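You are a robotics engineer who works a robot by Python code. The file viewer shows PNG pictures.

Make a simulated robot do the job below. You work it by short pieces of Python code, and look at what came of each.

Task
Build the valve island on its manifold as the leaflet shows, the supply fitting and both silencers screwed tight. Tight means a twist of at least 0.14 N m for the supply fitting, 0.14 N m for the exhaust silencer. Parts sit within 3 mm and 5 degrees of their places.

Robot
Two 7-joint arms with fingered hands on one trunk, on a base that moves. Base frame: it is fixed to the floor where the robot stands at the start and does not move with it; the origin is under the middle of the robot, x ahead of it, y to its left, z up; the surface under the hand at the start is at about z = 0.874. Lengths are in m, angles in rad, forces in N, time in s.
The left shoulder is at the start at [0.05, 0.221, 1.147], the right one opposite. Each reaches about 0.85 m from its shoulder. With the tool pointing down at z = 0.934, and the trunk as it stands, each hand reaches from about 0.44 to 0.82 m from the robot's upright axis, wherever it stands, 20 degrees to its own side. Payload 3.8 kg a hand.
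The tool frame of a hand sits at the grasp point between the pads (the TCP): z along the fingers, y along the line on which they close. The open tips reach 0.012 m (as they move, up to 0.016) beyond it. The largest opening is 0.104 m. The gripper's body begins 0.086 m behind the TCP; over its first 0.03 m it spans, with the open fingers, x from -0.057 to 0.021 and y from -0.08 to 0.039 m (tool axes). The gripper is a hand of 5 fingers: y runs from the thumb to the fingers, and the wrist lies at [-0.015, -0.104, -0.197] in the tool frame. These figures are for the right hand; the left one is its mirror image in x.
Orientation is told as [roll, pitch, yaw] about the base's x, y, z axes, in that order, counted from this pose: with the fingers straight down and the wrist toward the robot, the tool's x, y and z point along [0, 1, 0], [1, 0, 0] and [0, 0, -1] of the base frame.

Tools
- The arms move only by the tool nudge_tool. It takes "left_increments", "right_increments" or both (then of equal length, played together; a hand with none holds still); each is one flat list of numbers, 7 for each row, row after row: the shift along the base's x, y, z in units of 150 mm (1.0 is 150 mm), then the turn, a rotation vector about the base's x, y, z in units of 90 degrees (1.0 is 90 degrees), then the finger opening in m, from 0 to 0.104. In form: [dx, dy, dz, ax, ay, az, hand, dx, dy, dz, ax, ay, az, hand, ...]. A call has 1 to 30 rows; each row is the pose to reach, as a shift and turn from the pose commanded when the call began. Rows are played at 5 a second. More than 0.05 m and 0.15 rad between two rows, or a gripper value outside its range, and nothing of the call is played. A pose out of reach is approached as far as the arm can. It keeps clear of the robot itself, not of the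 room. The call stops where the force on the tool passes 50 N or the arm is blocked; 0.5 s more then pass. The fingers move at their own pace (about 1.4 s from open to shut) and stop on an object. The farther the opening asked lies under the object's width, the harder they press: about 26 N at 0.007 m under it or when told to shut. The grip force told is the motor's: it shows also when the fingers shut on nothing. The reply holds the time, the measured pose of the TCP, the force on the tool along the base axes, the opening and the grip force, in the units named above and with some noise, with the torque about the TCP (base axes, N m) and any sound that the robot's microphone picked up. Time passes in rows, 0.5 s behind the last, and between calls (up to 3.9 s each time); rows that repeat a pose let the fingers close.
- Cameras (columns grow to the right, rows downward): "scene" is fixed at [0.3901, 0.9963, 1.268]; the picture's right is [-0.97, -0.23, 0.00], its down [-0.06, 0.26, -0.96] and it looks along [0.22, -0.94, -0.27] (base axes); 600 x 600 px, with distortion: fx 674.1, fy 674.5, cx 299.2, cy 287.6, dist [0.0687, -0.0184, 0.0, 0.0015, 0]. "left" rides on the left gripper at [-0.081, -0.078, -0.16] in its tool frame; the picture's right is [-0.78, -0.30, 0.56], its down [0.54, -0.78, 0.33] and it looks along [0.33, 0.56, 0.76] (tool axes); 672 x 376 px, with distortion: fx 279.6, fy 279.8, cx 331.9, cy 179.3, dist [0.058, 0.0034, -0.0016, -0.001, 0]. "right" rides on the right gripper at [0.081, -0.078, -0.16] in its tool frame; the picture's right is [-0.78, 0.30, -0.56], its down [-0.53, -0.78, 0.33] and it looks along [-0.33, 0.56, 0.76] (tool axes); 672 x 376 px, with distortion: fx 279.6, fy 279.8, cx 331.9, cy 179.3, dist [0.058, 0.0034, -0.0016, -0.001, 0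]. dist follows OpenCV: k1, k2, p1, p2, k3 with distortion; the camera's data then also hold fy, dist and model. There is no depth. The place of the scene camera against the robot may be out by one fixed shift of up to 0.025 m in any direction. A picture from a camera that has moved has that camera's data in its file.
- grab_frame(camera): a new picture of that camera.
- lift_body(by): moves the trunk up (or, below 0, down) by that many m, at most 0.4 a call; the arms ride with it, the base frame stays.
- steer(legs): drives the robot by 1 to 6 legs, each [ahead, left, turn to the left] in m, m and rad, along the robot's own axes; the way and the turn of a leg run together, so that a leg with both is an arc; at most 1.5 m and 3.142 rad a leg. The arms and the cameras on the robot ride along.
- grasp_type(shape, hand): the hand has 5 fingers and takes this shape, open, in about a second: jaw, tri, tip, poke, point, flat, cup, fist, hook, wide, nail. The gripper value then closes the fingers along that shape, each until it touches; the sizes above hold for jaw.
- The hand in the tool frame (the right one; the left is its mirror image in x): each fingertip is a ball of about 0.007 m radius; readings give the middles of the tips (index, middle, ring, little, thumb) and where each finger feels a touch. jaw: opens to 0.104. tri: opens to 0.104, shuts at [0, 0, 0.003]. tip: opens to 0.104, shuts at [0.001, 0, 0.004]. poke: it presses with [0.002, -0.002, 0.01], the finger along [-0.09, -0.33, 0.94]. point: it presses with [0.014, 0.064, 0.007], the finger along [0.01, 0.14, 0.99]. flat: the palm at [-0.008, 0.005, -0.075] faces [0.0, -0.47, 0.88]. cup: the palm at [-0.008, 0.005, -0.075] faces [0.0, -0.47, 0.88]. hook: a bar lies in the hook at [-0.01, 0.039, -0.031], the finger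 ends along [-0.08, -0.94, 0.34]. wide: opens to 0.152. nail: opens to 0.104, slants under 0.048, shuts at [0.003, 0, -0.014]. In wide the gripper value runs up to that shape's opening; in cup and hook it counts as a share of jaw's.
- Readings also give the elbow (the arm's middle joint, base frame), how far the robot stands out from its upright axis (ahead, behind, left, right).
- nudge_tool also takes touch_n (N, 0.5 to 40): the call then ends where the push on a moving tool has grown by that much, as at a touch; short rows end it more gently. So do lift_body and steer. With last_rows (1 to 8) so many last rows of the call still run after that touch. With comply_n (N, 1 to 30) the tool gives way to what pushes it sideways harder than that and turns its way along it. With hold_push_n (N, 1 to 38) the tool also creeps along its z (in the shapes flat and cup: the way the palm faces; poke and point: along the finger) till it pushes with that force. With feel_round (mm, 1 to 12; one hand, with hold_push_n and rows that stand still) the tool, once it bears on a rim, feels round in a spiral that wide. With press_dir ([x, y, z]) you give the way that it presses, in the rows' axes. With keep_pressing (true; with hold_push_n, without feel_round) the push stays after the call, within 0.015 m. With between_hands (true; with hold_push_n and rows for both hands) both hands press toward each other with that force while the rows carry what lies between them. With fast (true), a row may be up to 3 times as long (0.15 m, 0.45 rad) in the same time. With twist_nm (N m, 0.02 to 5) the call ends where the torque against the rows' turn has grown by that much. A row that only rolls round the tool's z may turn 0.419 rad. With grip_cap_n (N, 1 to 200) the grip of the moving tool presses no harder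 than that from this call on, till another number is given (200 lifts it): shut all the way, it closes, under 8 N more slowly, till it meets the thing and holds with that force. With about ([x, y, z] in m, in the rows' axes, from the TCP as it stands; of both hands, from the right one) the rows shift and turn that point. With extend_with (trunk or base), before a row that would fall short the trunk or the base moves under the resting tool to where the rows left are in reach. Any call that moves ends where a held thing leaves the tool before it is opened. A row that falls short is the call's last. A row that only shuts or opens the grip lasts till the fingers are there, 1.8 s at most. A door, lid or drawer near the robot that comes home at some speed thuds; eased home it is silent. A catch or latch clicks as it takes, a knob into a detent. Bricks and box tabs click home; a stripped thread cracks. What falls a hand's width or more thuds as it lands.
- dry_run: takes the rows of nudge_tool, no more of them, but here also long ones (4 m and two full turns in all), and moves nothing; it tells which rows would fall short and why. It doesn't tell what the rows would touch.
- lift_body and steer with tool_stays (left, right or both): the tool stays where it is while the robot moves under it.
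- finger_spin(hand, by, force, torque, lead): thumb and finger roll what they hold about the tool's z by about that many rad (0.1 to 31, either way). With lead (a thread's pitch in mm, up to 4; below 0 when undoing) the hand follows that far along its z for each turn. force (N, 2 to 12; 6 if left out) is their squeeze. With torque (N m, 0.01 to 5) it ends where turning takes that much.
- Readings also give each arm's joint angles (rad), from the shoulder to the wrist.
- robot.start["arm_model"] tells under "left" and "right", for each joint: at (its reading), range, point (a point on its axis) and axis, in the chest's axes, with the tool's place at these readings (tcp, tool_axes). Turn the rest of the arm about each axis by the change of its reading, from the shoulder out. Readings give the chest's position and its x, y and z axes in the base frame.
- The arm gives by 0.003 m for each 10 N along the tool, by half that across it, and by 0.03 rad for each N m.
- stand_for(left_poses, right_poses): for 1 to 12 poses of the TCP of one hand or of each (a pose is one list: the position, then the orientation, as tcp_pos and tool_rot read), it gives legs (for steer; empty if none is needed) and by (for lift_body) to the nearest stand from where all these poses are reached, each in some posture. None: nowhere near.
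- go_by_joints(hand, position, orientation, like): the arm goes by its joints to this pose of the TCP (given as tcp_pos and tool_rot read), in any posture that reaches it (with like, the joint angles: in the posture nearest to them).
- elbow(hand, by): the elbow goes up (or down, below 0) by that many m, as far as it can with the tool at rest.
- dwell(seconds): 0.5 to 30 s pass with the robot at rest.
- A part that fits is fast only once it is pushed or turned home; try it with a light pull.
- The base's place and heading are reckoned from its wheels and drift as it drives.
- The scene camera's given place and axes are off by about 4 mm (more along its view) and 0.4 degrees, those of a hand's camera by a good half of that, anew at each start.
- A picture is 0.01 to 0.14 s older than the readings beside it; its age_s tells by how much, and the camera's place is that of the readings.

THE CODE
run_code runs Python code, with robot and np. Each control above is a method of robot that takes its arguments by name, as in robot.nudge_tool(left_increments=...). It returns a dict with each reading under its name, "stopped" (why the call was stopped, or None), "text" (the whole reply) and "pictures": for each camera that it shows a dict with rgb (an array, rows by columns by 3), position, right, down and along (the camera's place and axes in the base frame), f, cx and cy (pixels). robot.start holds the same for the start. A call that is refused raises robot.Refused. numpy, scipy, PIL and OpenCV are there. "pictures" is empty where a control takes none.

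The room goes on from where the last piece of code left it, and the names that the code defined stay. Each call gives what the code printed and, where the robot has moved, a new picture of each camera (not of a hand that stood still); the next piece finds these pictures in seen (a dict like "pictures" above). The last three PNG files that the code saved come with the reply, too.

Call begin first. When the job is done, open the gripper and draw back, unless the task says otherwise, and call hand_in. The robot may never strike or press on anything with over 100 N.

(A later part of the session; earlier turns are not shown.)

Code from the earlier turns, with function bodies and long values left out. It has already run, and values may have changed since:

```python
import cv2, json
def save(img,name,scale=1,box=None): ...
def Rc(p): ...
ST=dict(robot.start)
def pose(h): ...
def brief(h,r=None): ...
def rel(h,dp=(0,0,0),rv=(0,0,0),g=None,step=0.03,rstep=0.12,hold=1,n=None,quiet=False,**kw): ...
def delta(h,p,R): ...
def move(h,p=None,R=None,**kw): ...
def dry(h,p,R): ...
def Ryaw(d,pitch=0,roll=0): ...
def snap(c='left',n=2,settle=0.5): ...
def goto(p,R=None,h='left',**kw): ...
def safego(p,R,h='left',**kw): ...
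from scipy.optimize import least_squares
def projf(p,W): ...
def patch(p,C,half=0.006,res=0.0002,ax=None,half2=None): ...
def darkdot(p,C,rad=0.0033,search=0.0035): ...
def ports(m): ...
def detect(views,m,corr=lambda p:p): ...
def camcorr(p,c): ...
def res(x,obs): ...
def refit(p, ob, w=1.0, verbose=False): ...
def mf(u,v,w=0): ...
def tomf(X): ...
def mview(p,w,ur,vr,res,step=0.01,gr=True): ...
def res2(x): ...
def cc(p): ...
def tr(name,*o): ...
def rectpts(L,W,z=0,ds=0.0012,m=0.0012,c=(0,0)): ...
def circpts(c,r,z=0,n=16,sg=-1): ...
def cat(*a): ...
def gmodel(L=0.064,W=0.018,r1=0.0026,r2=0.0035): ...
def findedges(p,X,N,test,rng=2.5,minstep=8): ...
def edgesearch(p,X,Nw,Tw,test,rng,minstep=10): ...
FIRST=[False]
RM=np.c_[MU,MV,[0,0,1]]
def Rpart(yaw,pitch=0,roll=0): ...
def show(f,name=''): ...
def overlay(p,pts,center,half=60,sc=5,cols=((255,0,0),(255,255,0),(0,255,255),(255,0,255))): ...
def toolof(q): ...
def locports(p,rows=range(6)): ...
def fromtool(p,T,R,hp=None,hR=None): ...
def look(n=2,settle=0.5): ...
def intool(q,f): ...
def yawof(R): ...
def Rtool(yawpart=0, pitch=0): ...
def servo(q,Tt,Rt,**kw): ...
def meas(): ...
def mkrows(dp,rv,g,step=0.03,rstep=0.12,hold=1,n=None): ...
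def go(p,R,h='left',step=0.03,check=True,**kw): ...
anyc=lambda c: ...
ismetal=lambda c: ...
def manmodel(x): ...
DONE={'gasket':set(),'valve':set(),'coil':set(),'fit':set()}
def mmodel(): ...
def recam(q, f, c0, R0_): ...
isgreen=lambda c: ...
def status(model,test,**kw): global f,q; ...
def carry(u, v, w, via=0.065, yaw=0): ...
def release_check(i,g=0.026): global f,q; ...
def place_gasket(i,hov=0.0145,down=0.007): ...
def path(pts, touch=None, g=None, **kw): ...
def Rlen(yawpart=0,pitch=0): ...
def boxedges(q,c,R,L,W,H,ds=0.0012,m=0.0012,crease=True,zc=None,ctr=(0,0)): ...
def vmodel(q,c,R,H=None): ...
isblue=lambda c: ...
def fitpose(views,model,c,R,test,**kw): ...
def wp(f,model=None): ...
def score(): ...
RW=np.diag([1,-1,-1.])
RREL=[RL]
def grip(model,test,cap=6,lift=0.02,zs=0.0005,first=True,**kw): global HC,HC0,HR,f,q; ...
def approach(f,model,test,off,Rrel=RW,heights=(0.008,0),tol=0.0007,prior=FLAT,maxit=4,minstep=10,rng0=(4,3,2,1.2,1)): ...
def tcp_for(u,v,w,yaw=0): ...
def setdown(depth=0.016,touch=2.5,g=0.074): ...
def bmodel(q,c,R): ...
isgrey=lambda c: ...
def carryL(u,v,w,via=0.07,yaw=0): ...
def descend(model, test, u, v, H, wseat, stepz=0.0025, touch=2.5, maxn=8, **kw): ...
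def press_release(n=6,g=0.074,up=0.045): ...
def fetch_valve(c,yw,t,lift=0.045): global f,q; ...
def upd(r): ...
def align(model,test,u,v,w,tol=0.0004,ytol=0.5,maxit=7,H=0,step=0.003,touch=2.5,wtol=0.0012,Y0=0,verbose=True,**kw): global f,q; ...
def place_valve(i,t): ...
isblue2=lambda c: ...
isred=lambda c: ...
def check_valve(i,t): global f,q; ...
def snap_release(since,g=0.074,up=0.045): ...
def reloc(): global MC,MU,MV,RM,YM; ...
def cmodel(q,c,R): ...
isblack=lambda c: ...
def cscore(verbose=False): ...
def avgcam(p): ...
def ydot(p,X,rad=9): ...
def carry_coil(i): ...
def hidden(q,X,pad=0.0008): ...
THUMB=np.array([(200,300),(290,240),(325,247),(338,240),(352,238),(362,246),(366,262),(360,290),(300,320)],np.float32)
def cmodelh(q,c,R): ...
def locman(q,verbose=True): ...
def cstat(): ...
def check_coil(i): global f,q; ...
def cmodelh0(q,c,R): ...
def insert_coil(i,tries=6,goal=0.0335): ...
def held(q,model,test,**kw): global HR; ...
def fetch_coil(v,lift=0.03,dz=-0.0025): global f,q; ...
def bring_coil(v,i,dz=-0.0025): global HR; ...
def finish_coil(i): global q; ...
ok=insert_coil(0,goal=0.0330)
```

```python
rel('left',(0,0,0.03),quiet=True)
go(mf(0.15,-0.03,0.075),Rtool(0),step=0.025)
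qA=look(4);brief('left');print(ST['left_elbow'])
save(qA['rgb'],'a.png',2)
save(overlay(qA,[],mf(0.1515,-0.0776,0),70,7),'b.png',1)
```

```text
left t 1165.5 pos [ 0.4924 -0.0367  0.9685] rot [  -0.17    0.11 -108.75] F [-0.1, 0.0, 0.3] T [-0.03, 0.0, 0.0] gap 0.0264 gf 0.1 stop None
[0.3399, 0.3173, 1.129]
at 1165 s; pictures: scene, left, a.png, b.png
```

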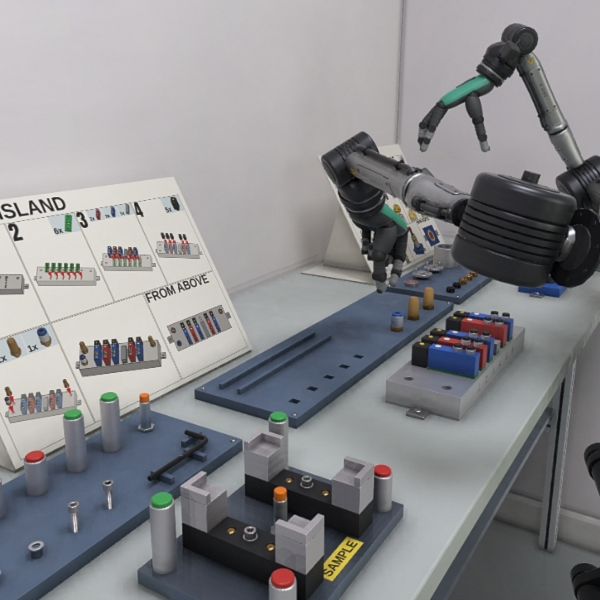

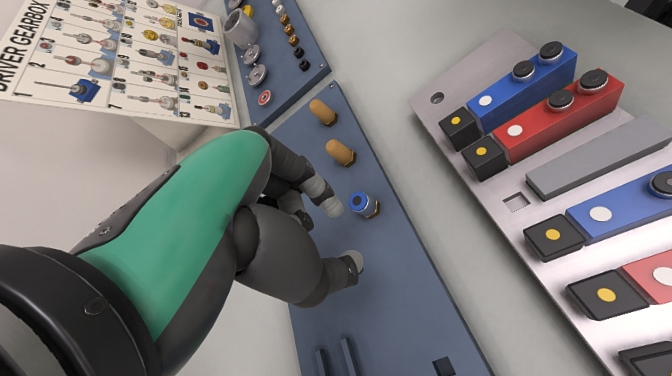

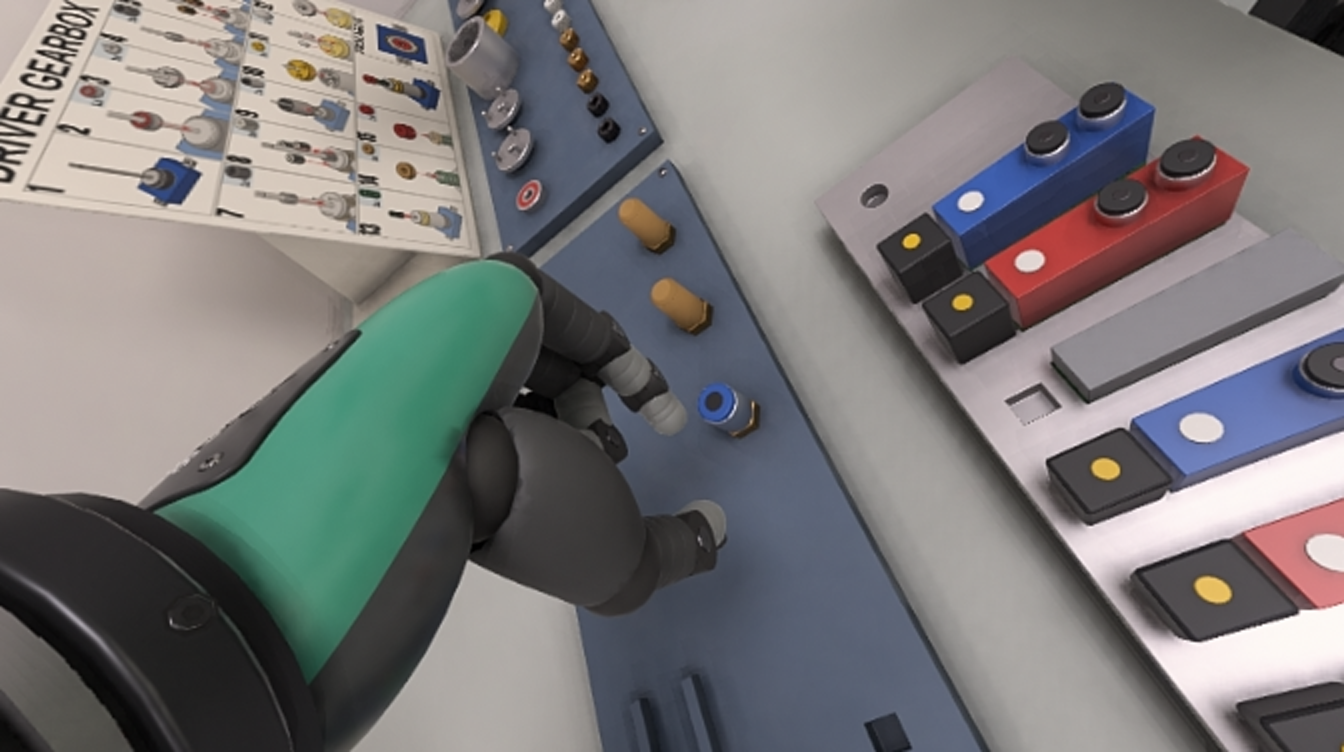

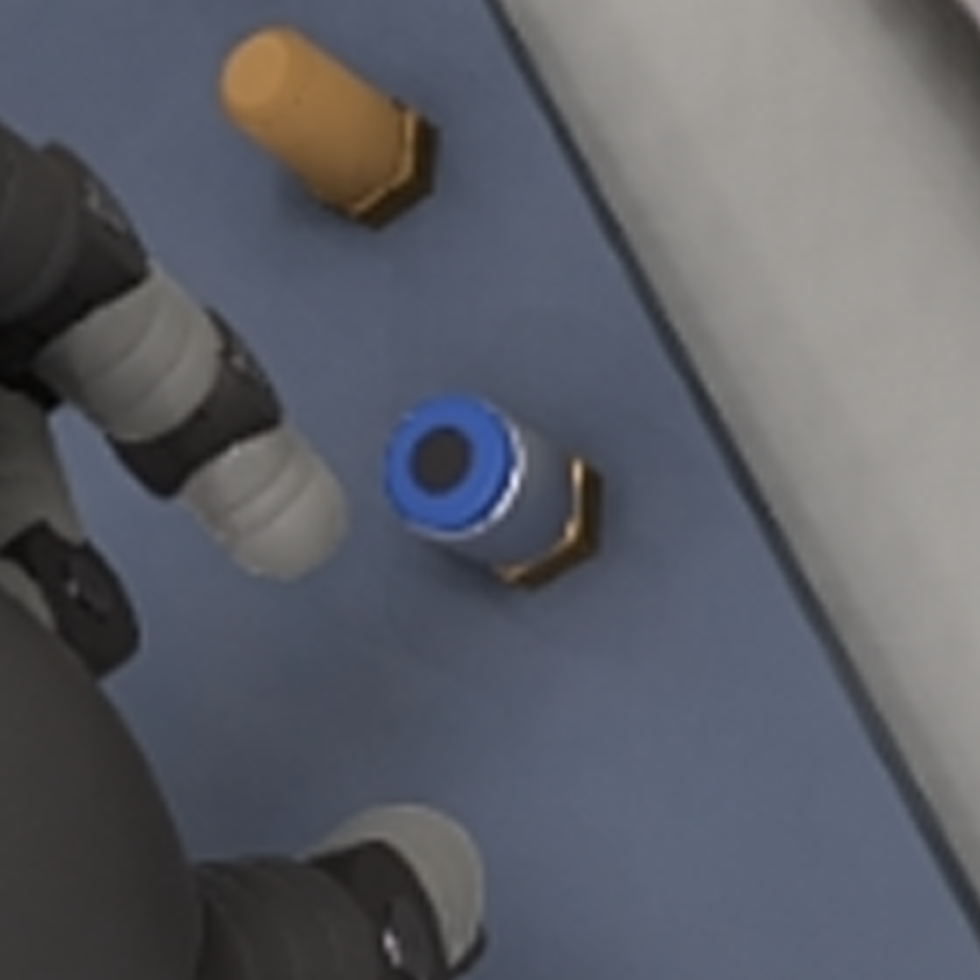

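```python
V=[qA]
for (u,v,w) in [(0.175,-0.085,0.06),(0.175,-0.15,0.06),(0.175,-0.21,0.06)]:
    go(mf(u,v,w),Rtool(0),step=0.02);V.append(look(4));print(ST['left_elbow'])
ims=[np.hstack([overlay(p,[],mf(0.1515,vv,0),32,7) for vv in(-0.0776,-0.14,-0.2)]) for p in V[1:]]
save(np.vstack(ims),'a.png',1)
```

```text
[0.3562, 0.2668, 1.1187]
[0.36, 0.2203, 1.1192]
[0.3585, 0.1729, 1.122]
at 1172 s; pictures: scene, left, a.png
```

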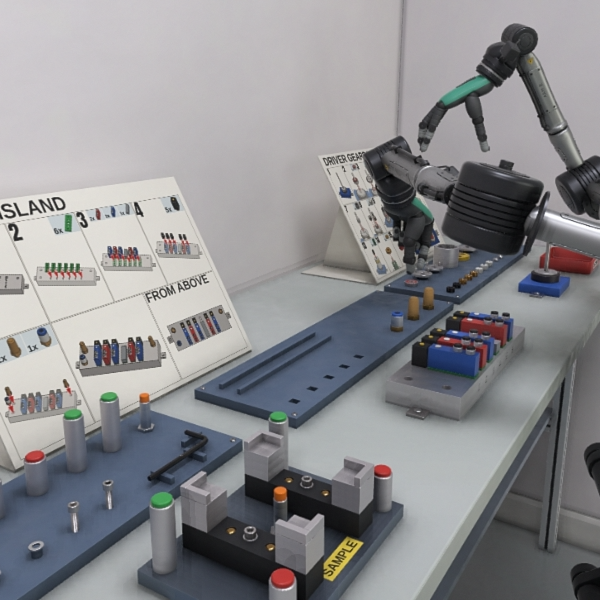

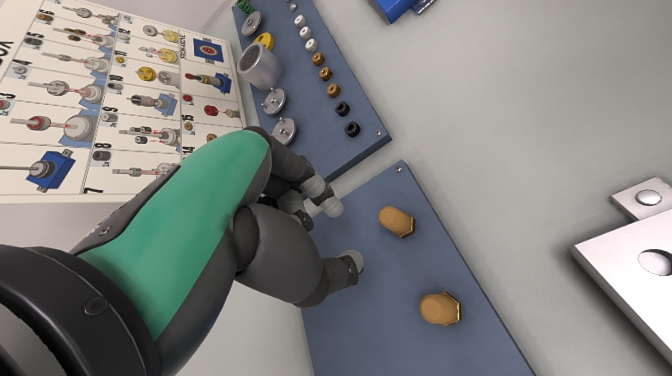

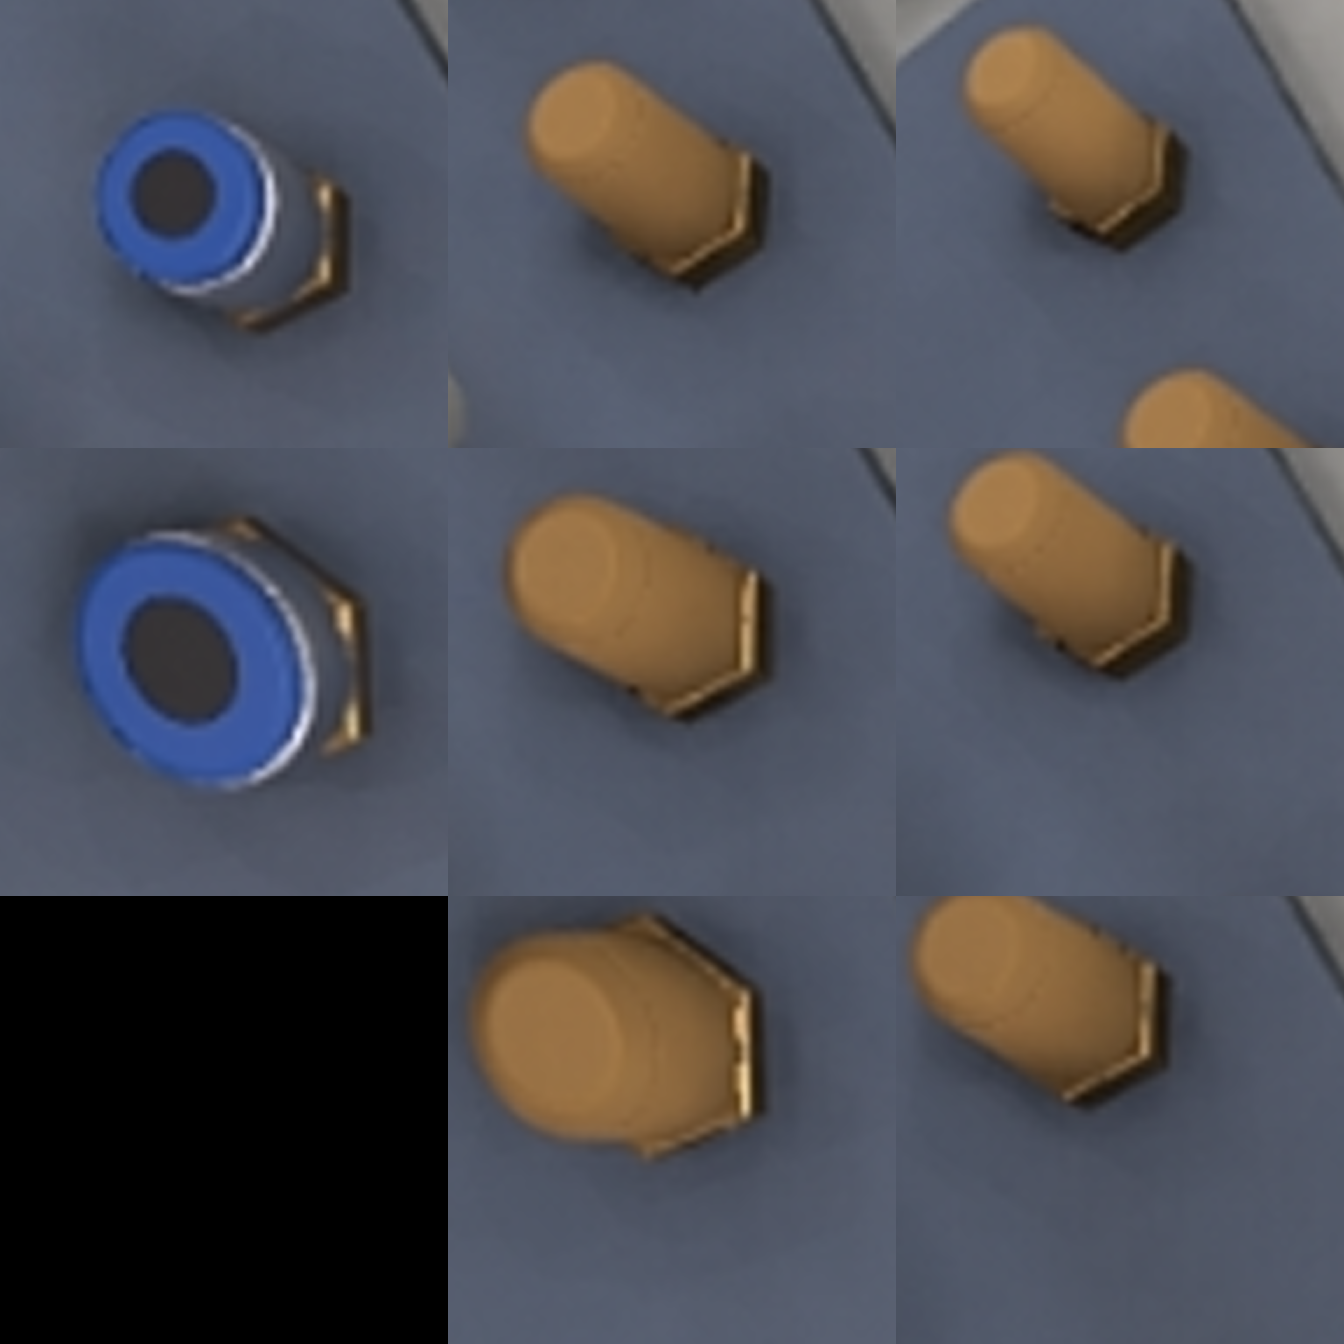

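```python
from scipy.spatial import ConvexHull
def ring(r,z,n=48,a0=0):
    a=a0+np.arange(n)*2*np.pi/n;return np.c_[r*np.cos(a),r*np.sin(a),np.full(n,z)]
def hullpts(q,c,R,clouds,dpx=1.6,skip=()):
    H=[];o=np.array(q['position'])
    for C in clouds:
        uv=projf(q,c+C@R.T);h=ConvexHull(uv).vertices;H.append((C[h],uv[h]))
    P_=[];N=[];T=[];ID=[];ol=R.T@(o-c)
    for k,(C,uv) in enumerate(H):
        if k in skip: continue
        L=np.linalg.norm(np.roll(uv,-1,0)-uv,axis=1);S=np.r_[0,np.cumsum(L)];cen=C.mean(0)
        for s in np.arange(0,S[-1],dpx):
            i=np.searchsorted(S,s,side='right')-1;j=(i+1)%len(C);a=(s-S[i])/max(L[i],1e-9)
            p=C[i]+a*(C[j]-C[i]);u=uv[i]+a*(uv[j]-uv[i])
            if any(cv2.pointPolygonTest(H[m][1].astype(np.float32),(float(u[0]),float(u[1])),True)>-0.8 for m in range(len(H)) if m!=k): continue
            t=C[j]-C[i];t/=np.linalg.norm(t);n=np.cross(t,p-ol);n/=np.linalg.norm(n)
            if n@(p-cen)<0:n=-n
            P_.append(p);N.append(n);T.append(t);ID.append(k)
    return np.array(P_),np.array(N),np.array(T),np.array(ID)
isbrass=lambda c:(c[:,0]>c[:,2]*1.25+2)
# part frame: origin at underside of the hex, z up
def silclouds(s,a0=0):
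    r1,r2,z2,r3,z3,Rh,hh=s
    return [np.vstack([ring(r1,hh),ring(r2,z2),ring(r3,z3)]),np.vstack([ring(Rh,0,6,a0),ring(Rh,hh,6,a0)])]
def sdist(q,c,R,clouds,E):
    D=[]
    for C in clouds:
        uv=projf(q,c+C@R.T);eq=ConvexHull(uv).equations;D.append((E@eq[:,:2].T+eq[:,2]).max(1))
    return np.min(D,0)
obs=[(1,0),(2,0),(3,0),(0,0),(1,1),(2,1),(3,1),(0,1)]
x=np.r_[0.1515,-0.14,0.1515,-0.2,-0.019, 0.009,0.008,0.034,0.0058,0.040,0.0105,0.006, 0.0,0.0, np.zeros(8)]
FIRST[0]=False
for rng in(6,4,3,2,1.5,1.2):
    EE=[]
    for vi,k in obs:
        c=mf(x[2*k],x[2*k+1],x[4])+RM@np.r_[x[14+2*vi:16+2*vi],0];P_,N,T,ID=hullpts(V[vi],c,RM,silclouds(x[5:12],x[12+k]),1.0)
        ok,e,n=edgesearch(V[vi],c+P_@RM.T,N@RM.T,T@RM.T,isbrass,rng,8);EE.append(e[ok])
    def res(x):
        o=[sdist(V[vi],mf(x[2*k],x[2*k+1],x[4])+RM@np.r_[x[14+2*vi:16+2*vi],0],RM,silclouds(x[5:12],x[12+k]),E) for (vi,k),E in zip(obs,EE)]
        return np.r_[np.concatenate(o),x[14:]/0.0005,(x[4]+0.019)/0.0003]
    t=least_squares(res,x,loss='soft_l1',f_scale=max(0.3,rng*0.25),x_scale=[1e-3]*12+[0.1]*2+[1e-3]*8,diff_step=None);x=t.x
    print(rng,(x[:12]*1000).round(2),np.degrees(x[12:14]).round(1),(x[14:]*1000).round(1),np.median(np.abs(t.fun)).round(2),len(t.fun))
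XS=x.copy()
ims=[]
for vi,k in obs:
    c=mf(x[2*k],x[2*k+1],x[4])+RM@np.r_[x[14+2*vi:16+2*vi],0];P_=hullpts(V[vi],c,RM,silclouds(x[5:12],x[12+k]),1.0)[0]
    ims.append(overlay(V[vi],[c+P_@RM.T],c+[0,0,0.02],30,6))
save(np.vstack([np.hstack(ims[:4]),np.hstack(ims[4:])]),'a.png',1)
```

```text
6 [ 151.12 -146.72  146.17 -194.35  -18.97    9.57    7.79   35.04   -0.03   74.47    7.49   10.36] [ 12.6 -36.7] [-0.2 -0.  -0.  -0.3 -0.4  0.2  0.9  0.1] 0.7 311
4 [ 150.38 -146.55  145.16 -191.68  -19.17    9.36    7.92   39.78   -0.     78.18    5.48   12.65] [  5.4 -36.7] [-0.1  0.8  0.1  0.3 -0.5 -0.2  0.6 -0.8] 0.74 572
3 [ 150.58 -147.08  145.38 -191.9   -19.12    9.38    8.1    38.72   -0.     78.05    6.39   12.06] [  7.3 -36.7] [-0.1  0.7  0.1  0.1 -0.5 -0.2  0.5 -0.6] 0.58 555
2 [ 150.84 -147.59  145.66 -192.36  -19.09    9.43    8.28   36.77    0.     78.      7.13   10.34] [ -1.9 -36.7] [ 0.   0.5 -0.   0.2 -0.3 -0.3  0.6 -0.3] 0.46 522
1.5 [ 151.22 -148.17  146.1  -193.17  -19.04    9.5     8.32   35.74   -0.     76.32    8.18    8.55] [ -5.3 -36.7] [ 0.1  0.2 -0.1  0.1 -0.3 -0.3  0.8 -0.1] 0.34 488
1.2 [ 151.29 -148.34  145.96 -193.06  -19.03    9.5     8.33   36.22    0.     76.71    8.55    7.73] [ -2.5 -36.7] [ 0.1  0.1 -0.1  0.1 -0.3 -0.3  0.8 -0. ] 0.27 446
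at 1172 s; pictures: a.png
```

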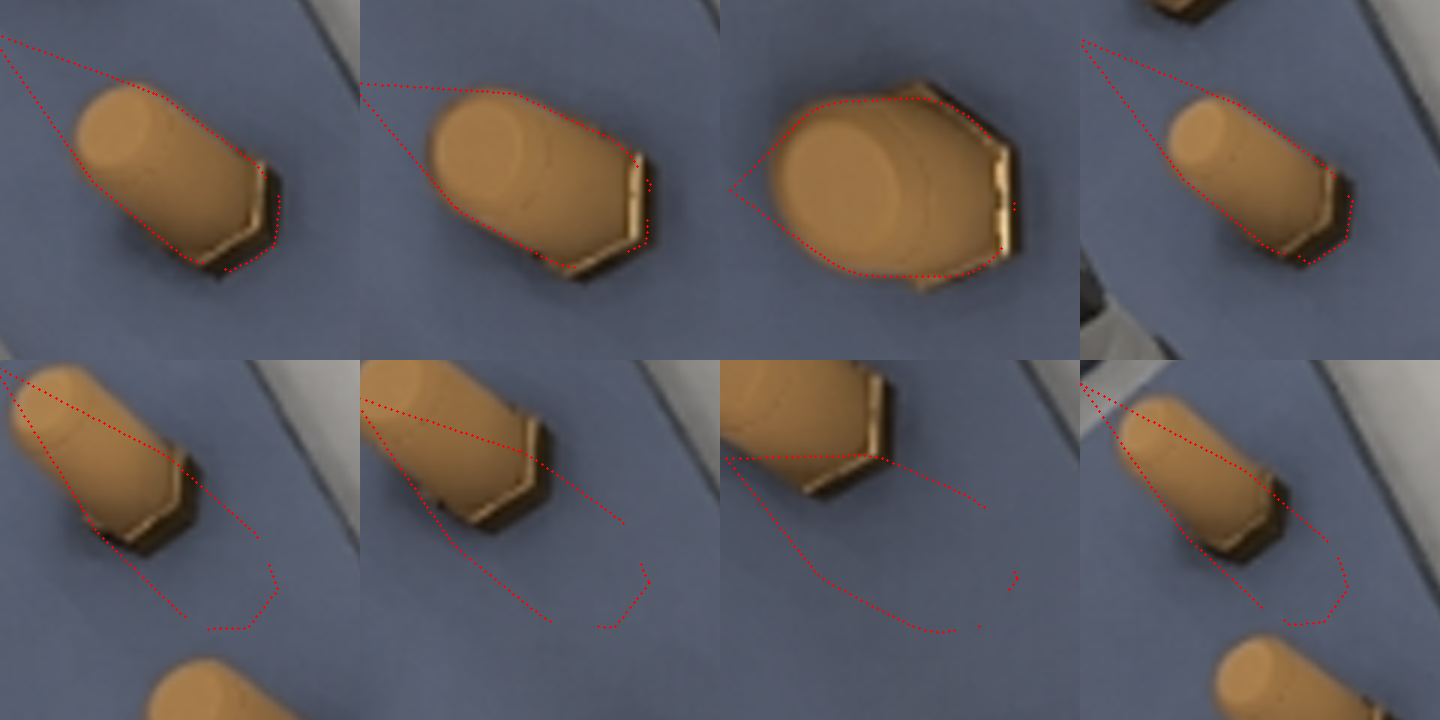

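```python
x0s=np.r_[0.1515,-0.1485,0.1515,-0.2185,-0.019, 0.0095,0.0083,0.034,0.0058,0.040,0.0112,0.006, 0.0,0.0, np.zeros(8)];x=x0s.copy()
for rng in(4,3,3,2,2,1.5,1.2):
    EE=[]
    for vi,k in obs:
        c=mf(x[2*k],x[2*k+1],x[4])+RM@np.r_[x[14+2*vi:16+2*vi],0];P_,N,T,ID=hullpts(V[vi],c,RM,silclouds(x[5:12],x[12+k]),1.0)
        ok,e,n=edgesearch(V[vi],c+P_@RM.T,N@RM.T,T@RM.T,isbrass,rng,8);EE.append(e[ok])
    def res(x):
        o=[sdist(V[vi],mf(x[2*k],x[2*k+1],x[4])+RM@np.r_[x[14+2*vi:16+2*vi],0],RM,silclouds(x[5:12],x[12+k]),E) for (vi,k),E in zip(obs,EE)]
        return np.r_[np.concatenate(o),x[14:]/0.0005,(x[4]+0.019)/0.0003,(x[5:12]-x0s[5:12])/0.002]
    t=least_squares(res,x,loss='soft_l1',f_scale=max(0.3,rng*0.25),x_scale=[1e-3]*12+[0.1]*2+[1e-3]*8,diff_step=None);x=t.x
    print(rng,(x[:12]*1000).round(2),np.degrees(x[12:14]).round(1),(x[14:]*1000).round(1),np.median(np.abs(t.fun)).round(2),len(t.fun))
XS=x.copy()
ims=[]
for vi,k in obs:
    c=mf(x[2*k],x[2*k+1],x[4])+RM@np.r_[x[14+2*vi:16+2*vi],0];P_=hullpts(V[vi],c,RM,silclouds(x[5:12],x[12+k]),1.0)[0]
    ims.append(overlay(V[vi],[c+P_@RM.T],c+[0,0,0.02],30,6))
save(np.vstack([np.hstack(ims[:4]),np.hstack(ims[4:])]),'a.png',1)
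```

```text
4 [ 152.22 -149.82  152.3  -220.13  -18.86    9.33    8.46   34.      6.24   39.03   10.94    8.08] [-0.4  1. ] [ 0.1 -0.4 -0.2 -0.6 -0.4  0.3  0.6  1.1] 0.2 713
3 [ 152.38 -150.14  152.23 -220.3   -18.91    9.29    8.49   33.4     5.98   39.26   10.87    8.92] [-0.5  1.8] [ 0.1 -0.2 -0.3 -0.4 -0.3  0.1  1.   1.2] 0.25 716
3 [ 152.56 -150.48  152.45 -220.89  -18.95    9.29    8.55   32.46    5.52   39.41   10.95    8.1 ] [-0.4  3.3] [ 0.  -0.1 -0.4 -0.2 -0.1 -0.1  1.3  1.3] 0.3 717
2 [ 152.52 -150.5   152.37 -220.78  -18.96    9.37    8.49   33.2     5.46   39.57   11.      7.25] [-0.3  4.4] [ 0.1 -0.  -0.3 -0.3 -0.1 -0.   1.4  1.3] 0.25 717
2 [ 152.43 -150.34  152.2  -220.36  -18.93    9.33    8.47   33.72    5.7    39.52   11.02    6.97] [-0.8  3.9] [ 0.1 -0.2 -0.3 -0.4 -0.3  0.1  1.4  1.2] 0.23 719
1.5 [ 152.34 -150.07  152.17 -220.14  -18.92    9.35    8.44   34.34    6.02   39.27   11.14    6.35] [0.2 2.6] [ 0.2 -0.4 -0.2 -0.6 -0.5  0.3  1.3  1. ] 0.17 727
1.2 [ 152.36 -150.05  152.18 -220.13  -18.93    9.38    8.45   34.4     6.01   39.28   11.18    6.41] [0.9 1.3] [ 0.2 -0.5 -0.2 -0.7 -0.5  0.4  1.3  1. ] 0.15 732
at 1172 s; pictures: a.png
```

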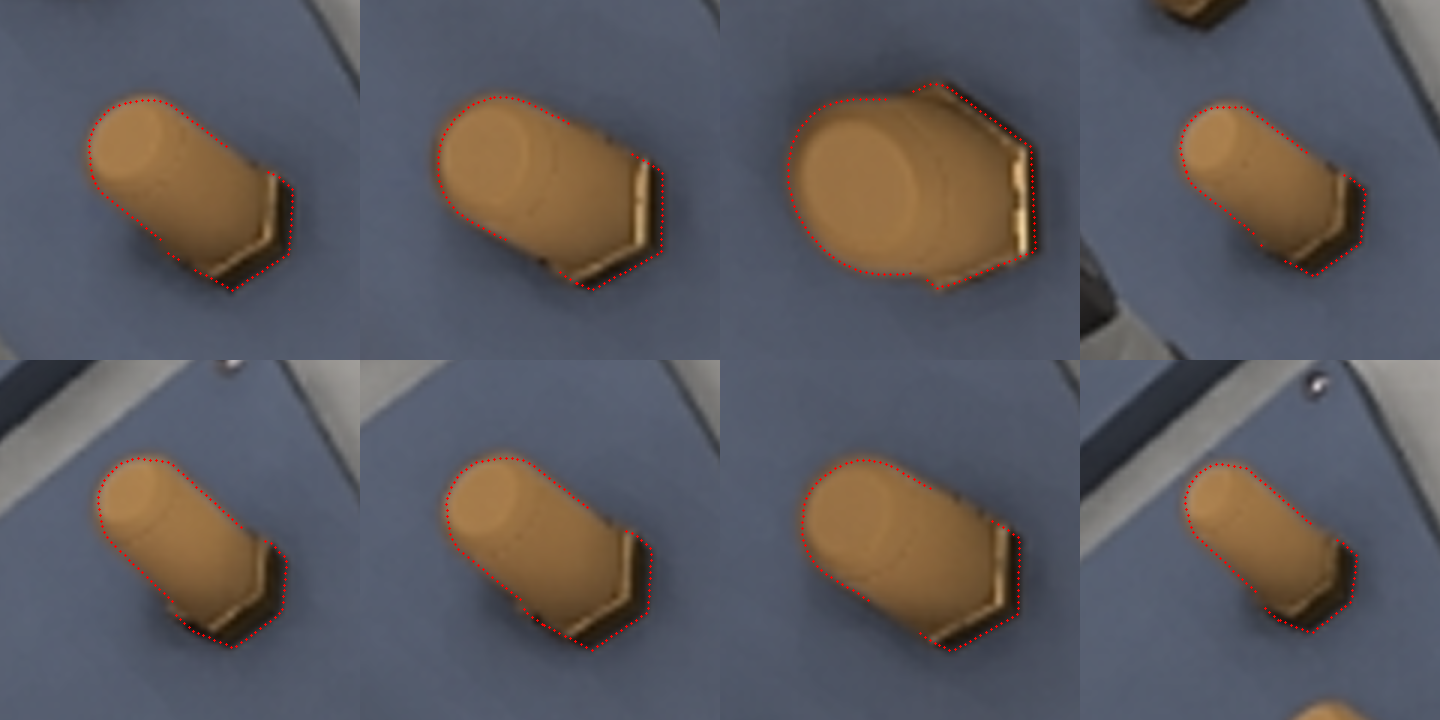

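```python
SS=XS[5:12].copy()
isblue3=lambda c:(c[:,2]>c[:,0]*1.7)&(c[:,2]>100)
isdark3=lambda c:(c.max(1)<85)&(c[:,2]<1.25*c[:,0]+3)
# params: u,v, rc, ztop, zc0, rh, Rh, hh, a0
x0f=np.r_[0.1523,-0.080,0.0088,0.030,0.027,0.0042,0.0112,0.0065,0.0];x=x0f.copy()
def fcl(x): return [np.vstack([ring(x[2],x[3]),ring(x[2],x[4])])],[ring(x[5],x[3])],[np.vstack([ring(x[6],0,6,x[8]),ring(x[6],x[7],6,x[8])])]
for rng in(4,3,2,1.5,1.2):
    EE=[]
    for vi in(0,1,2):
        c=mf(x[0],x[1],XS[4])+RM@np.r_[XS[14+2*vi:16+2*vi],0];e3=[]
        for cl,test in zip(fcl(x),(isblue3,isdark3,isbrass)):
            P_,N,T,ID=hullpts(V[vi],c,RM,cl,1.0);ok,e,n=edgesearch(V[vi],c+P_@RM.T,N@RM.T,T@RM.T,test,rng,8);e3.append(e[ok])
        EE.append(e3)
    def res(x):
        o=[sdist(V[vi],mf(x[0],x[1],XS[4])+RM@np.r_[XS[14+2*vi:16+2*vi],0],RM,cl,E) for vi in(0,1,2) for cl,E in zip(fcl(x),EE[vi]) if len(E)]
        return np.r_[np.concatenate(o),(x[2:8]-x0f[2:8])/0.002]
    t=least_squares(res,x,loss='soft_l1',f_scale=max(0.3,rng*0.25),x_scale=[1e-3]*8+[0.1]);x=t.x
    print(rng,(x[:8]*1000).round(2),np.degrees(x[8]).round(1),np.median(np.abs(t.fun)).round(2),[[len(e) for e in e3] for e3 in EE])
XF=x.copy()
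ims=[]
for vi in(0,1,2):
    c=mf(x[0],x[1],XS[4])+RM@np.r_[XS[14+2*vi:16+2*vi],0]
    ims.append(overlay(V[vi],[c+hullpts(V[vi],c,RM,cl,1.0)[0]@RM.T for cl in fcl(x)],c+[0,0,0.015],30,8))
save(np.hstack(ims),'a.png',1)
sc=snap('scene',6,0);save(sc['rgb'],'b.png',12,(380,275,450,340))
```

```text
4 [152.43 -79.77   9.15  28.81  26.1    4.61  10.91   7.44] -6.4 0.32 [[57, 4, 28], [73, 4, 28], [100, 13, 29]]
3 [152.39 -79.75   9.21  28.57  26.4    4.43  10.93   7.28] -4.5 0.27 [[58, 7, 28], [75, 5, 25], [103, 10, 26]]
2 [152.36 -79.72   9.17  28.76  26.36   4.54  11.18   6.93] -1.8 0.22 [[58, 7, 28], [75, 4, 28], [103, 13, 26]]
1.5 [152.29 -79.71   9.13  28.94  26.4    4.51  11.24   6.92] -0.6 0.18 [[58, 6, 29], [75, 6, 28], [103, 12, 25]]
1.2 [152.26 -79.71   9.13  28.95  26.49   4.45  11.25   6.56] -0.2 0.17 [[58, 6, 28], [75, 3, 27], [103, 11, 28]]
at 1172 s; pictures: a.png, b.png
```

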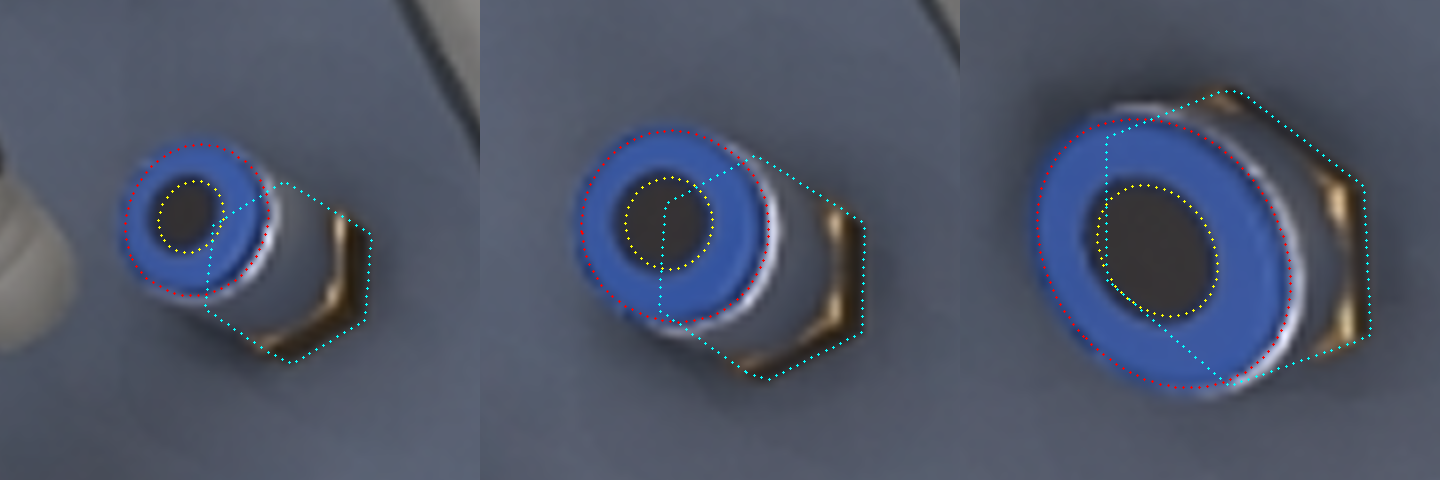

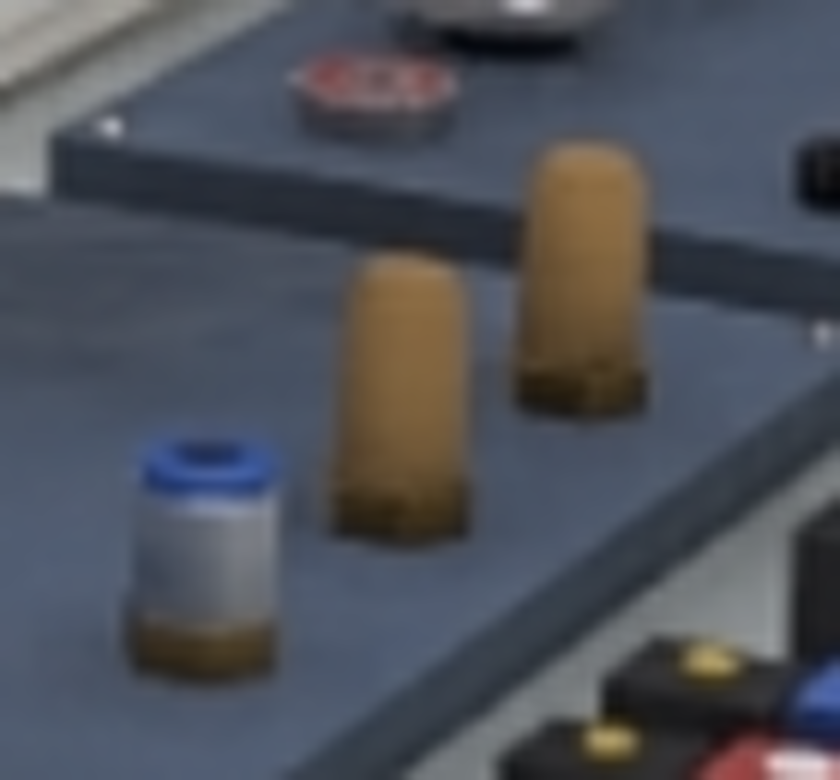

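```python
isblue3=lambda c:(c[:,2]>c[:,0]*1.6)&(c[:,2]>100)
isdark3=lambda c:(c.max(1)<95)&(c[:,2]<1.7*c[:,0])
x=XF.copy()
for rng in(2,1.5,1.2,1.2):
    EE=[]
    for vi in(0,1,2):
        c=mf(x[0],x[1],XS[4])+RM@np.r_[XS[14+2*vi:16+2*vi],0];e3=[]
        for cl,test in zip(fcl(x),(isblue3,isdark3,isbrass)):
            P_,N,T,ID=hullpts(V[vi],c,RM,cl,1.0);ok,e,n=edgesearch(V[vi],c+P_@RM.T,N@RM.T,T@RM.T,test,rng,8);e3.append(e[ok])
        EE.append(e3)
    t=least_squares(res,x,loss='soft_l1',f_scale=max(0.3,rng*0.25),x_scale=[1e-3]*8+[0.1]);x=t.x
    print(rng,(x[:8]*1000).round(2),np.degrees(x[8]).round(1),np.median(np.abs(t.fun)).round(2),[[len(e) for e in e3] for e3 in EE])
XF=x.copy()
FS=dict(rc=x[2],zt=x[3],zc=x[4],rh=x[5],Rh=0.0112,hh=0.0066,rb=0.0095)
# part frames now have their origin at the grip height ZG above the hex underside
ZGF=0.0205;ZGS=0.0265
def occl(q,uv): return np.array([cv2.pointPolygonTest(THUMB,(float(a),float(b)),False)>=0 for a,b in uv])
STUB=[None]
def fmodel(q,c,R,hexon=True):
    o=np.array([0,0,-ZGF])
    cap=np.vstack([ring(FS['rc'],FS['zt']),ring(FS['rc'],FS['zc'])])+o;hole=ring(FS['rh'],FS['zt'])+o
    body=np.vstack([ring(FS['rb'],FS['hh']),ring(FS['rb'],FS['zc'])])+o;hx=np.vstack([ring(FS['Rh'],0,6),ring(FS['Rh'],FS['hh'],6)])+o
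    A=hullpts(q,c,R,[cap],1.3);B=hullpts(q,c,R,[hole],1.0);C=hullpts(q,c,R,[hx,body,cap],1.0,skip=(1,2))
    P_,N,T=[np.vstack([A[i],B[i],C[i]]) for i in range(3)]
    k=~hidden(q,c+P_@R.T)
    return P_[k],N[k],T[k]
isfit=lambda c:isblue3(c)|isbrass(c)|(c.max(1)<70)
rel('left',(0,0,0.01),quiet=True)
go(mf(0.1523,-0.080,0.04),Rtool(0),step=0.015,g=0.034)
q=look(3);f=fitpose(q,fmodel,mf(0.1523,-0.0797,-0.019+ZGF),RM,isfit,prior=(0.003,0.003,0.0007,0.005,0.005,0.1),minstep=8);show(f)
save(overlay(q,[wp(f)],f['c'],60,8),'a.png',1)
```

```text
2 [152.33 -79.72   8.95  29.95  25.7    4.95  11.26   6.81] -0.9 0.26 [[58, 27, 27], [75, 36, 29], [103, 50, 29]]
1.5 [152.31 -79.72   8.95  30.18  25.75   4.96  11.3    6.45] -0.1 0.23 [[59, 30, 28], [75, 40, 28], [102, 55, 28]]
1.2 [152.31 -79.73   8.98  30.27  25.81   4.96  11.32   6.47] 0.0 0.2 [[59, 30, 28], [75, 40, 28], [103, 55, 29]]
1.2 [152.33 -79.73   9.03  30.32  25.95   4.96  11.34   6.52] -0.1 0.19 [[59, 30, 31], [75, 40, 29], [103, 55, 27]]
 mf(mm) [151.81 -79.33   1.7 ] rpy [ 0.    0.16 -0.63] n 145 med 0.09 bias 0.01 sd [0.24 0.23 0.6 ] [0.15 0.17 0.86]
at 1176 s; pictures: scene, left, a.png
```

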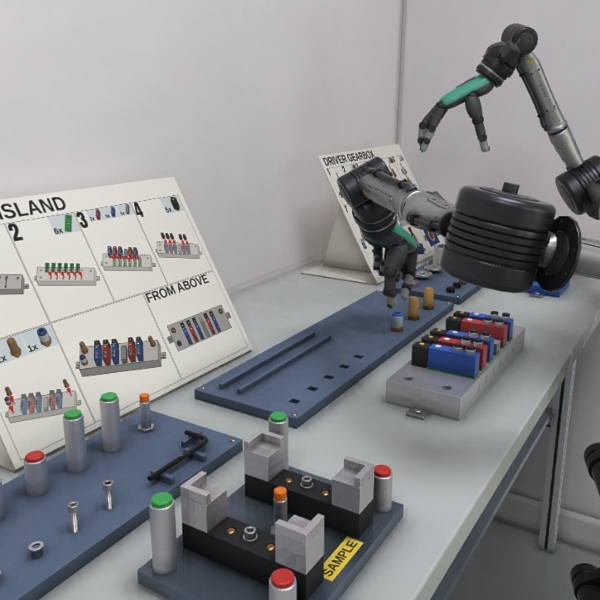

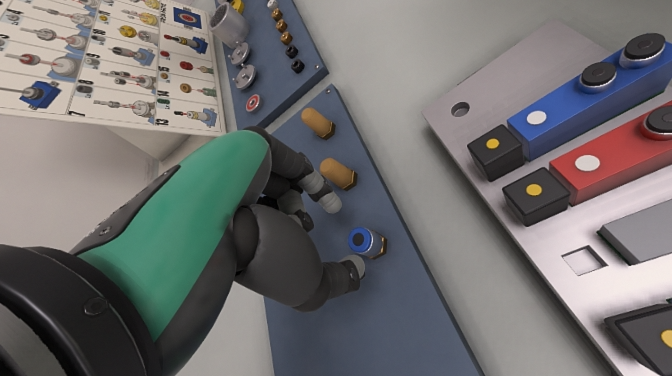

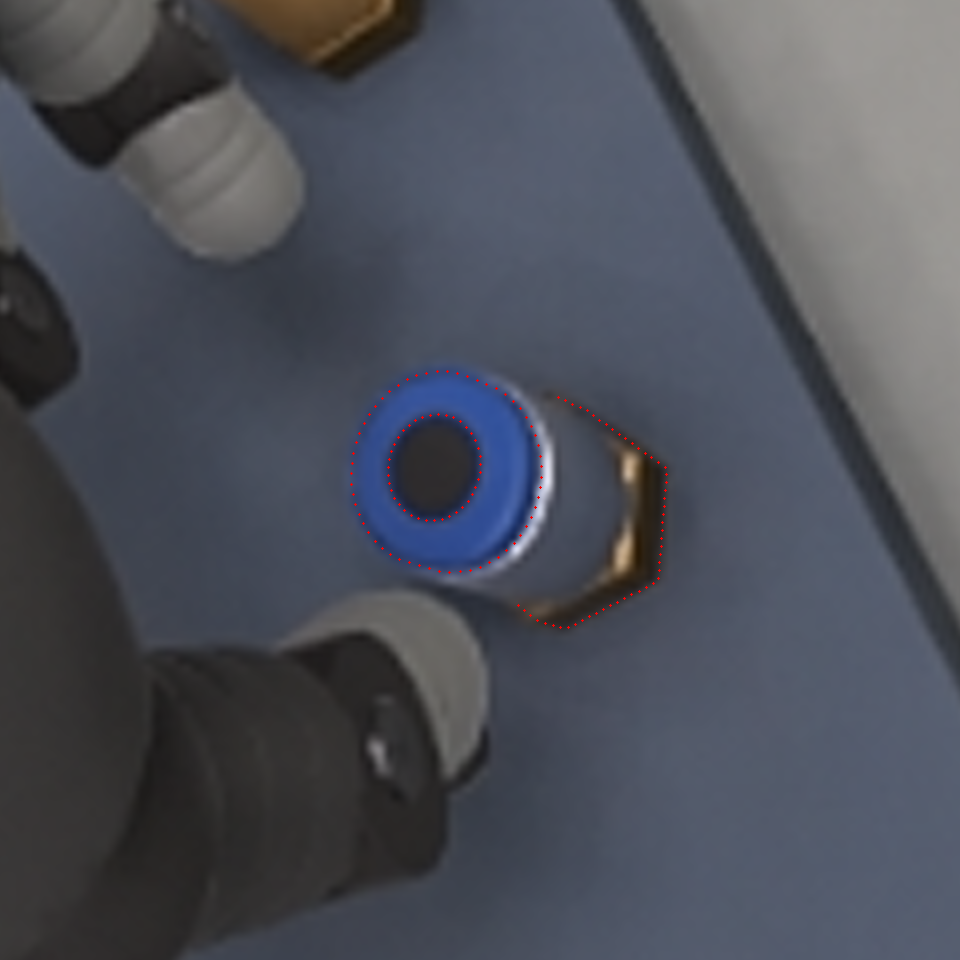

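```python
print(RW,RREL[0])
RREL[0]=RW
q,f,ok=approach(f,fmodel,isfit,(0,0,0.0035),heights=(0.018,0),prior=(0.003,0.003,0.001,0.005,0.005,0.05),minstep=8)
print(ok,ST['left_finger_gap'])
if ok:
    grip(fmodel,isfit,cap=8,lift=0.022,first=False,minstep=8,rngs=(2.5,2,1.5,1.2))
```

```text
[[ 1.  0.  0.]
 [ 0. -1.  0.]
 [ 0.  0. -1.]] [[ 1.  0.  0.]
 [ 0. -1.  0.]
 [ 0.  0. -1.]]
 mf(mm) [151.68 -79.29   1.9 ] rpy [ 0.01  0.25 -0.78] n 149 med 0.09 bias 0.01 sd [0.31 0.29 0.75] [0.16 0.17 0.83]
  servo d(mm) [  0.2    0.33 -14.14] rot [-0.08  0.16 -0.99]
  servo d(mm) [ 1.63 -0.06 -1.63] rot [ 0.23 -0.31 -0.01]
  servo d(mm) [0.04 1.29 0.34] rot [0.09 0.08 0.82]
  servo d(mm) [ -0.92  -0.19 -17.96] rot [-0.14  0.07 -0.17]
  servo d(mm) [-0.63  0.58  0.44] rot [-0.26  0.21 -1.88]
  servo d(mm) [-0.6  -0.69 -0.32] rot [-0.01 -0.05  1.05]
  servo d(mm) [ 0.37  0.41 -0.11] rot [ 0.09  0.06 -1.3 ]
  part in tool [0.85 0.96 3.73] n 122 None
True 0.0331
left t 1190.7 pos [ 0.4775 -0.0838  0.8989] rot [  -0.34   -0.29 -110.92] F [0.2, -0.7, 0.1] T [-0.01, 0.01, 0.04] gap 0.0151 gf 8.1 stop None
  touch [[0.0002, 0.0087, 0.0039], None, None, None, [0.0002, -0.0107, 0.0031]]
  in hand [1.38 0.93 3.62] [-8.2  -5.29 -3.01] n 103 med 0.24
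  in hand [1.34 1.03 3.55] [-9.58 -4.88 -0.27] n 108 med 0.18
  F [-0.3, -0.69, -0.11] 0.0151 8.5
left t 1192.9 pos [ 0.4791 -0.0834  0.9213] rot [  -0.34   -0.29 -110.92] F [0.1, -0.1, -0.6] T [0.02, 0.01, 0.01] gap 0.015 gf 8.3 stop None
  in hand [1.47 0.71 3.49] [-7.91 -5.35 -0.11] n 87 med 0.22
  touch [[0.0002, 0.0091, 0.0044], None, None, None, [-0.0002, -0.0114, 0.0025]] 0.015 [0.09, 0.16, -0.15]
at 1193 s; pictures: scene, left, a.png
```

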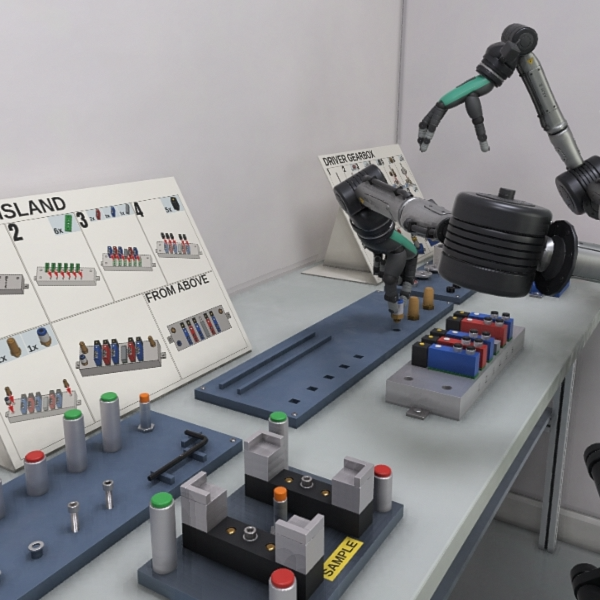

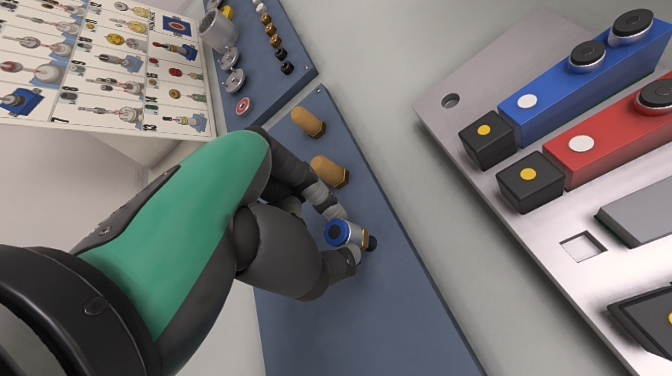

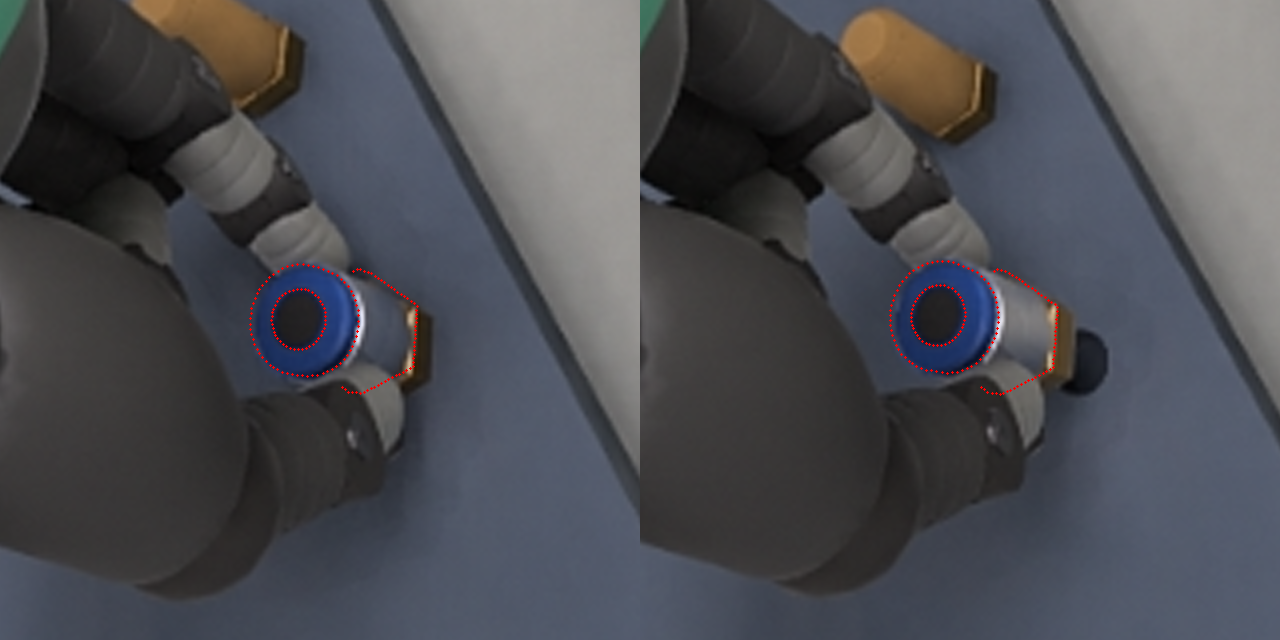

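```python
print(THUMB.reshape(-1,2).tolist())
TH2=np.array([[322,253],[340,246],[348,244],[356,245],[361,250],[363,258],[362,268],[350,285],[300,300],[300,260]],np.float32)
def fmodel(q,c,R):
    o=np.array([0,0,-ZGF])
    cap=np.vstack([ring(FS['rc'],FS['zt']),ring(FS['rc'],FS['zc'])])+o;hole=ring(FS['rh'],FS['zt'])+o
    body=np.vstack([ring(FS['rb'],FS['hh']),ring(FS['rb'],FS['zc'])])+o;hx=np.vstack([ring(FS['Rh'],0,6),ring(FS['Rh'],FS['hh'],6)])+o
    A=hullpts(q,c,R,[cap],1.3);B=hullpts(q,c,R,[hole],1.0);C=hullpts(q,c,R,[hx,body,cap],0.8,skip=(1,2))
    P_,N,T=[np.vstack([A[i],B[i],C[i]]) for i in range(3)];X=c+P_@R.T;uv=projf(q,X)
    k=~hidden(q,X)
    if INH[0]: k&=np.array([cv2.pointPolygonTest(TH2,(float(a),float(b)),False)<0 for a,b in uv])
    return P_[k],N[k],T[k]
INH=[True]
q=look(4);HR=RW.copy();HC=np.array([0.0,0.0,0.0036]);HC0=HC.copy()
f=held(q,fmodel,isfit,sig3=(0.001,0.001,0.0004),minstep=8,rngs=(1.5,1.5,1.2,1.2),pr=(0.004,0.004,0.004,0.03,0.05,0.1))
save(overlay(q,[wp(f)],f['c'],40,12),'a.png',1)
sc=snap('scene',8,0);save(sc['rgb'],'b.png',14,(372,280,432,340))
```

```text
[[200.0, 300.0], [290.0, 240.0], [325.0, 247.0], [338.0, 240.0], [352.0, 238.0], [362.0, 246.0], [366.0, 262.0], [360.0, 290.0], [300.0, 320.0]]
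  in hand [ 0.48 -0.61  3.54] [-0.08  0.68  0.45] n 109 med 0.12
at 1194 s; pictures: scene, a.png, b.png
```

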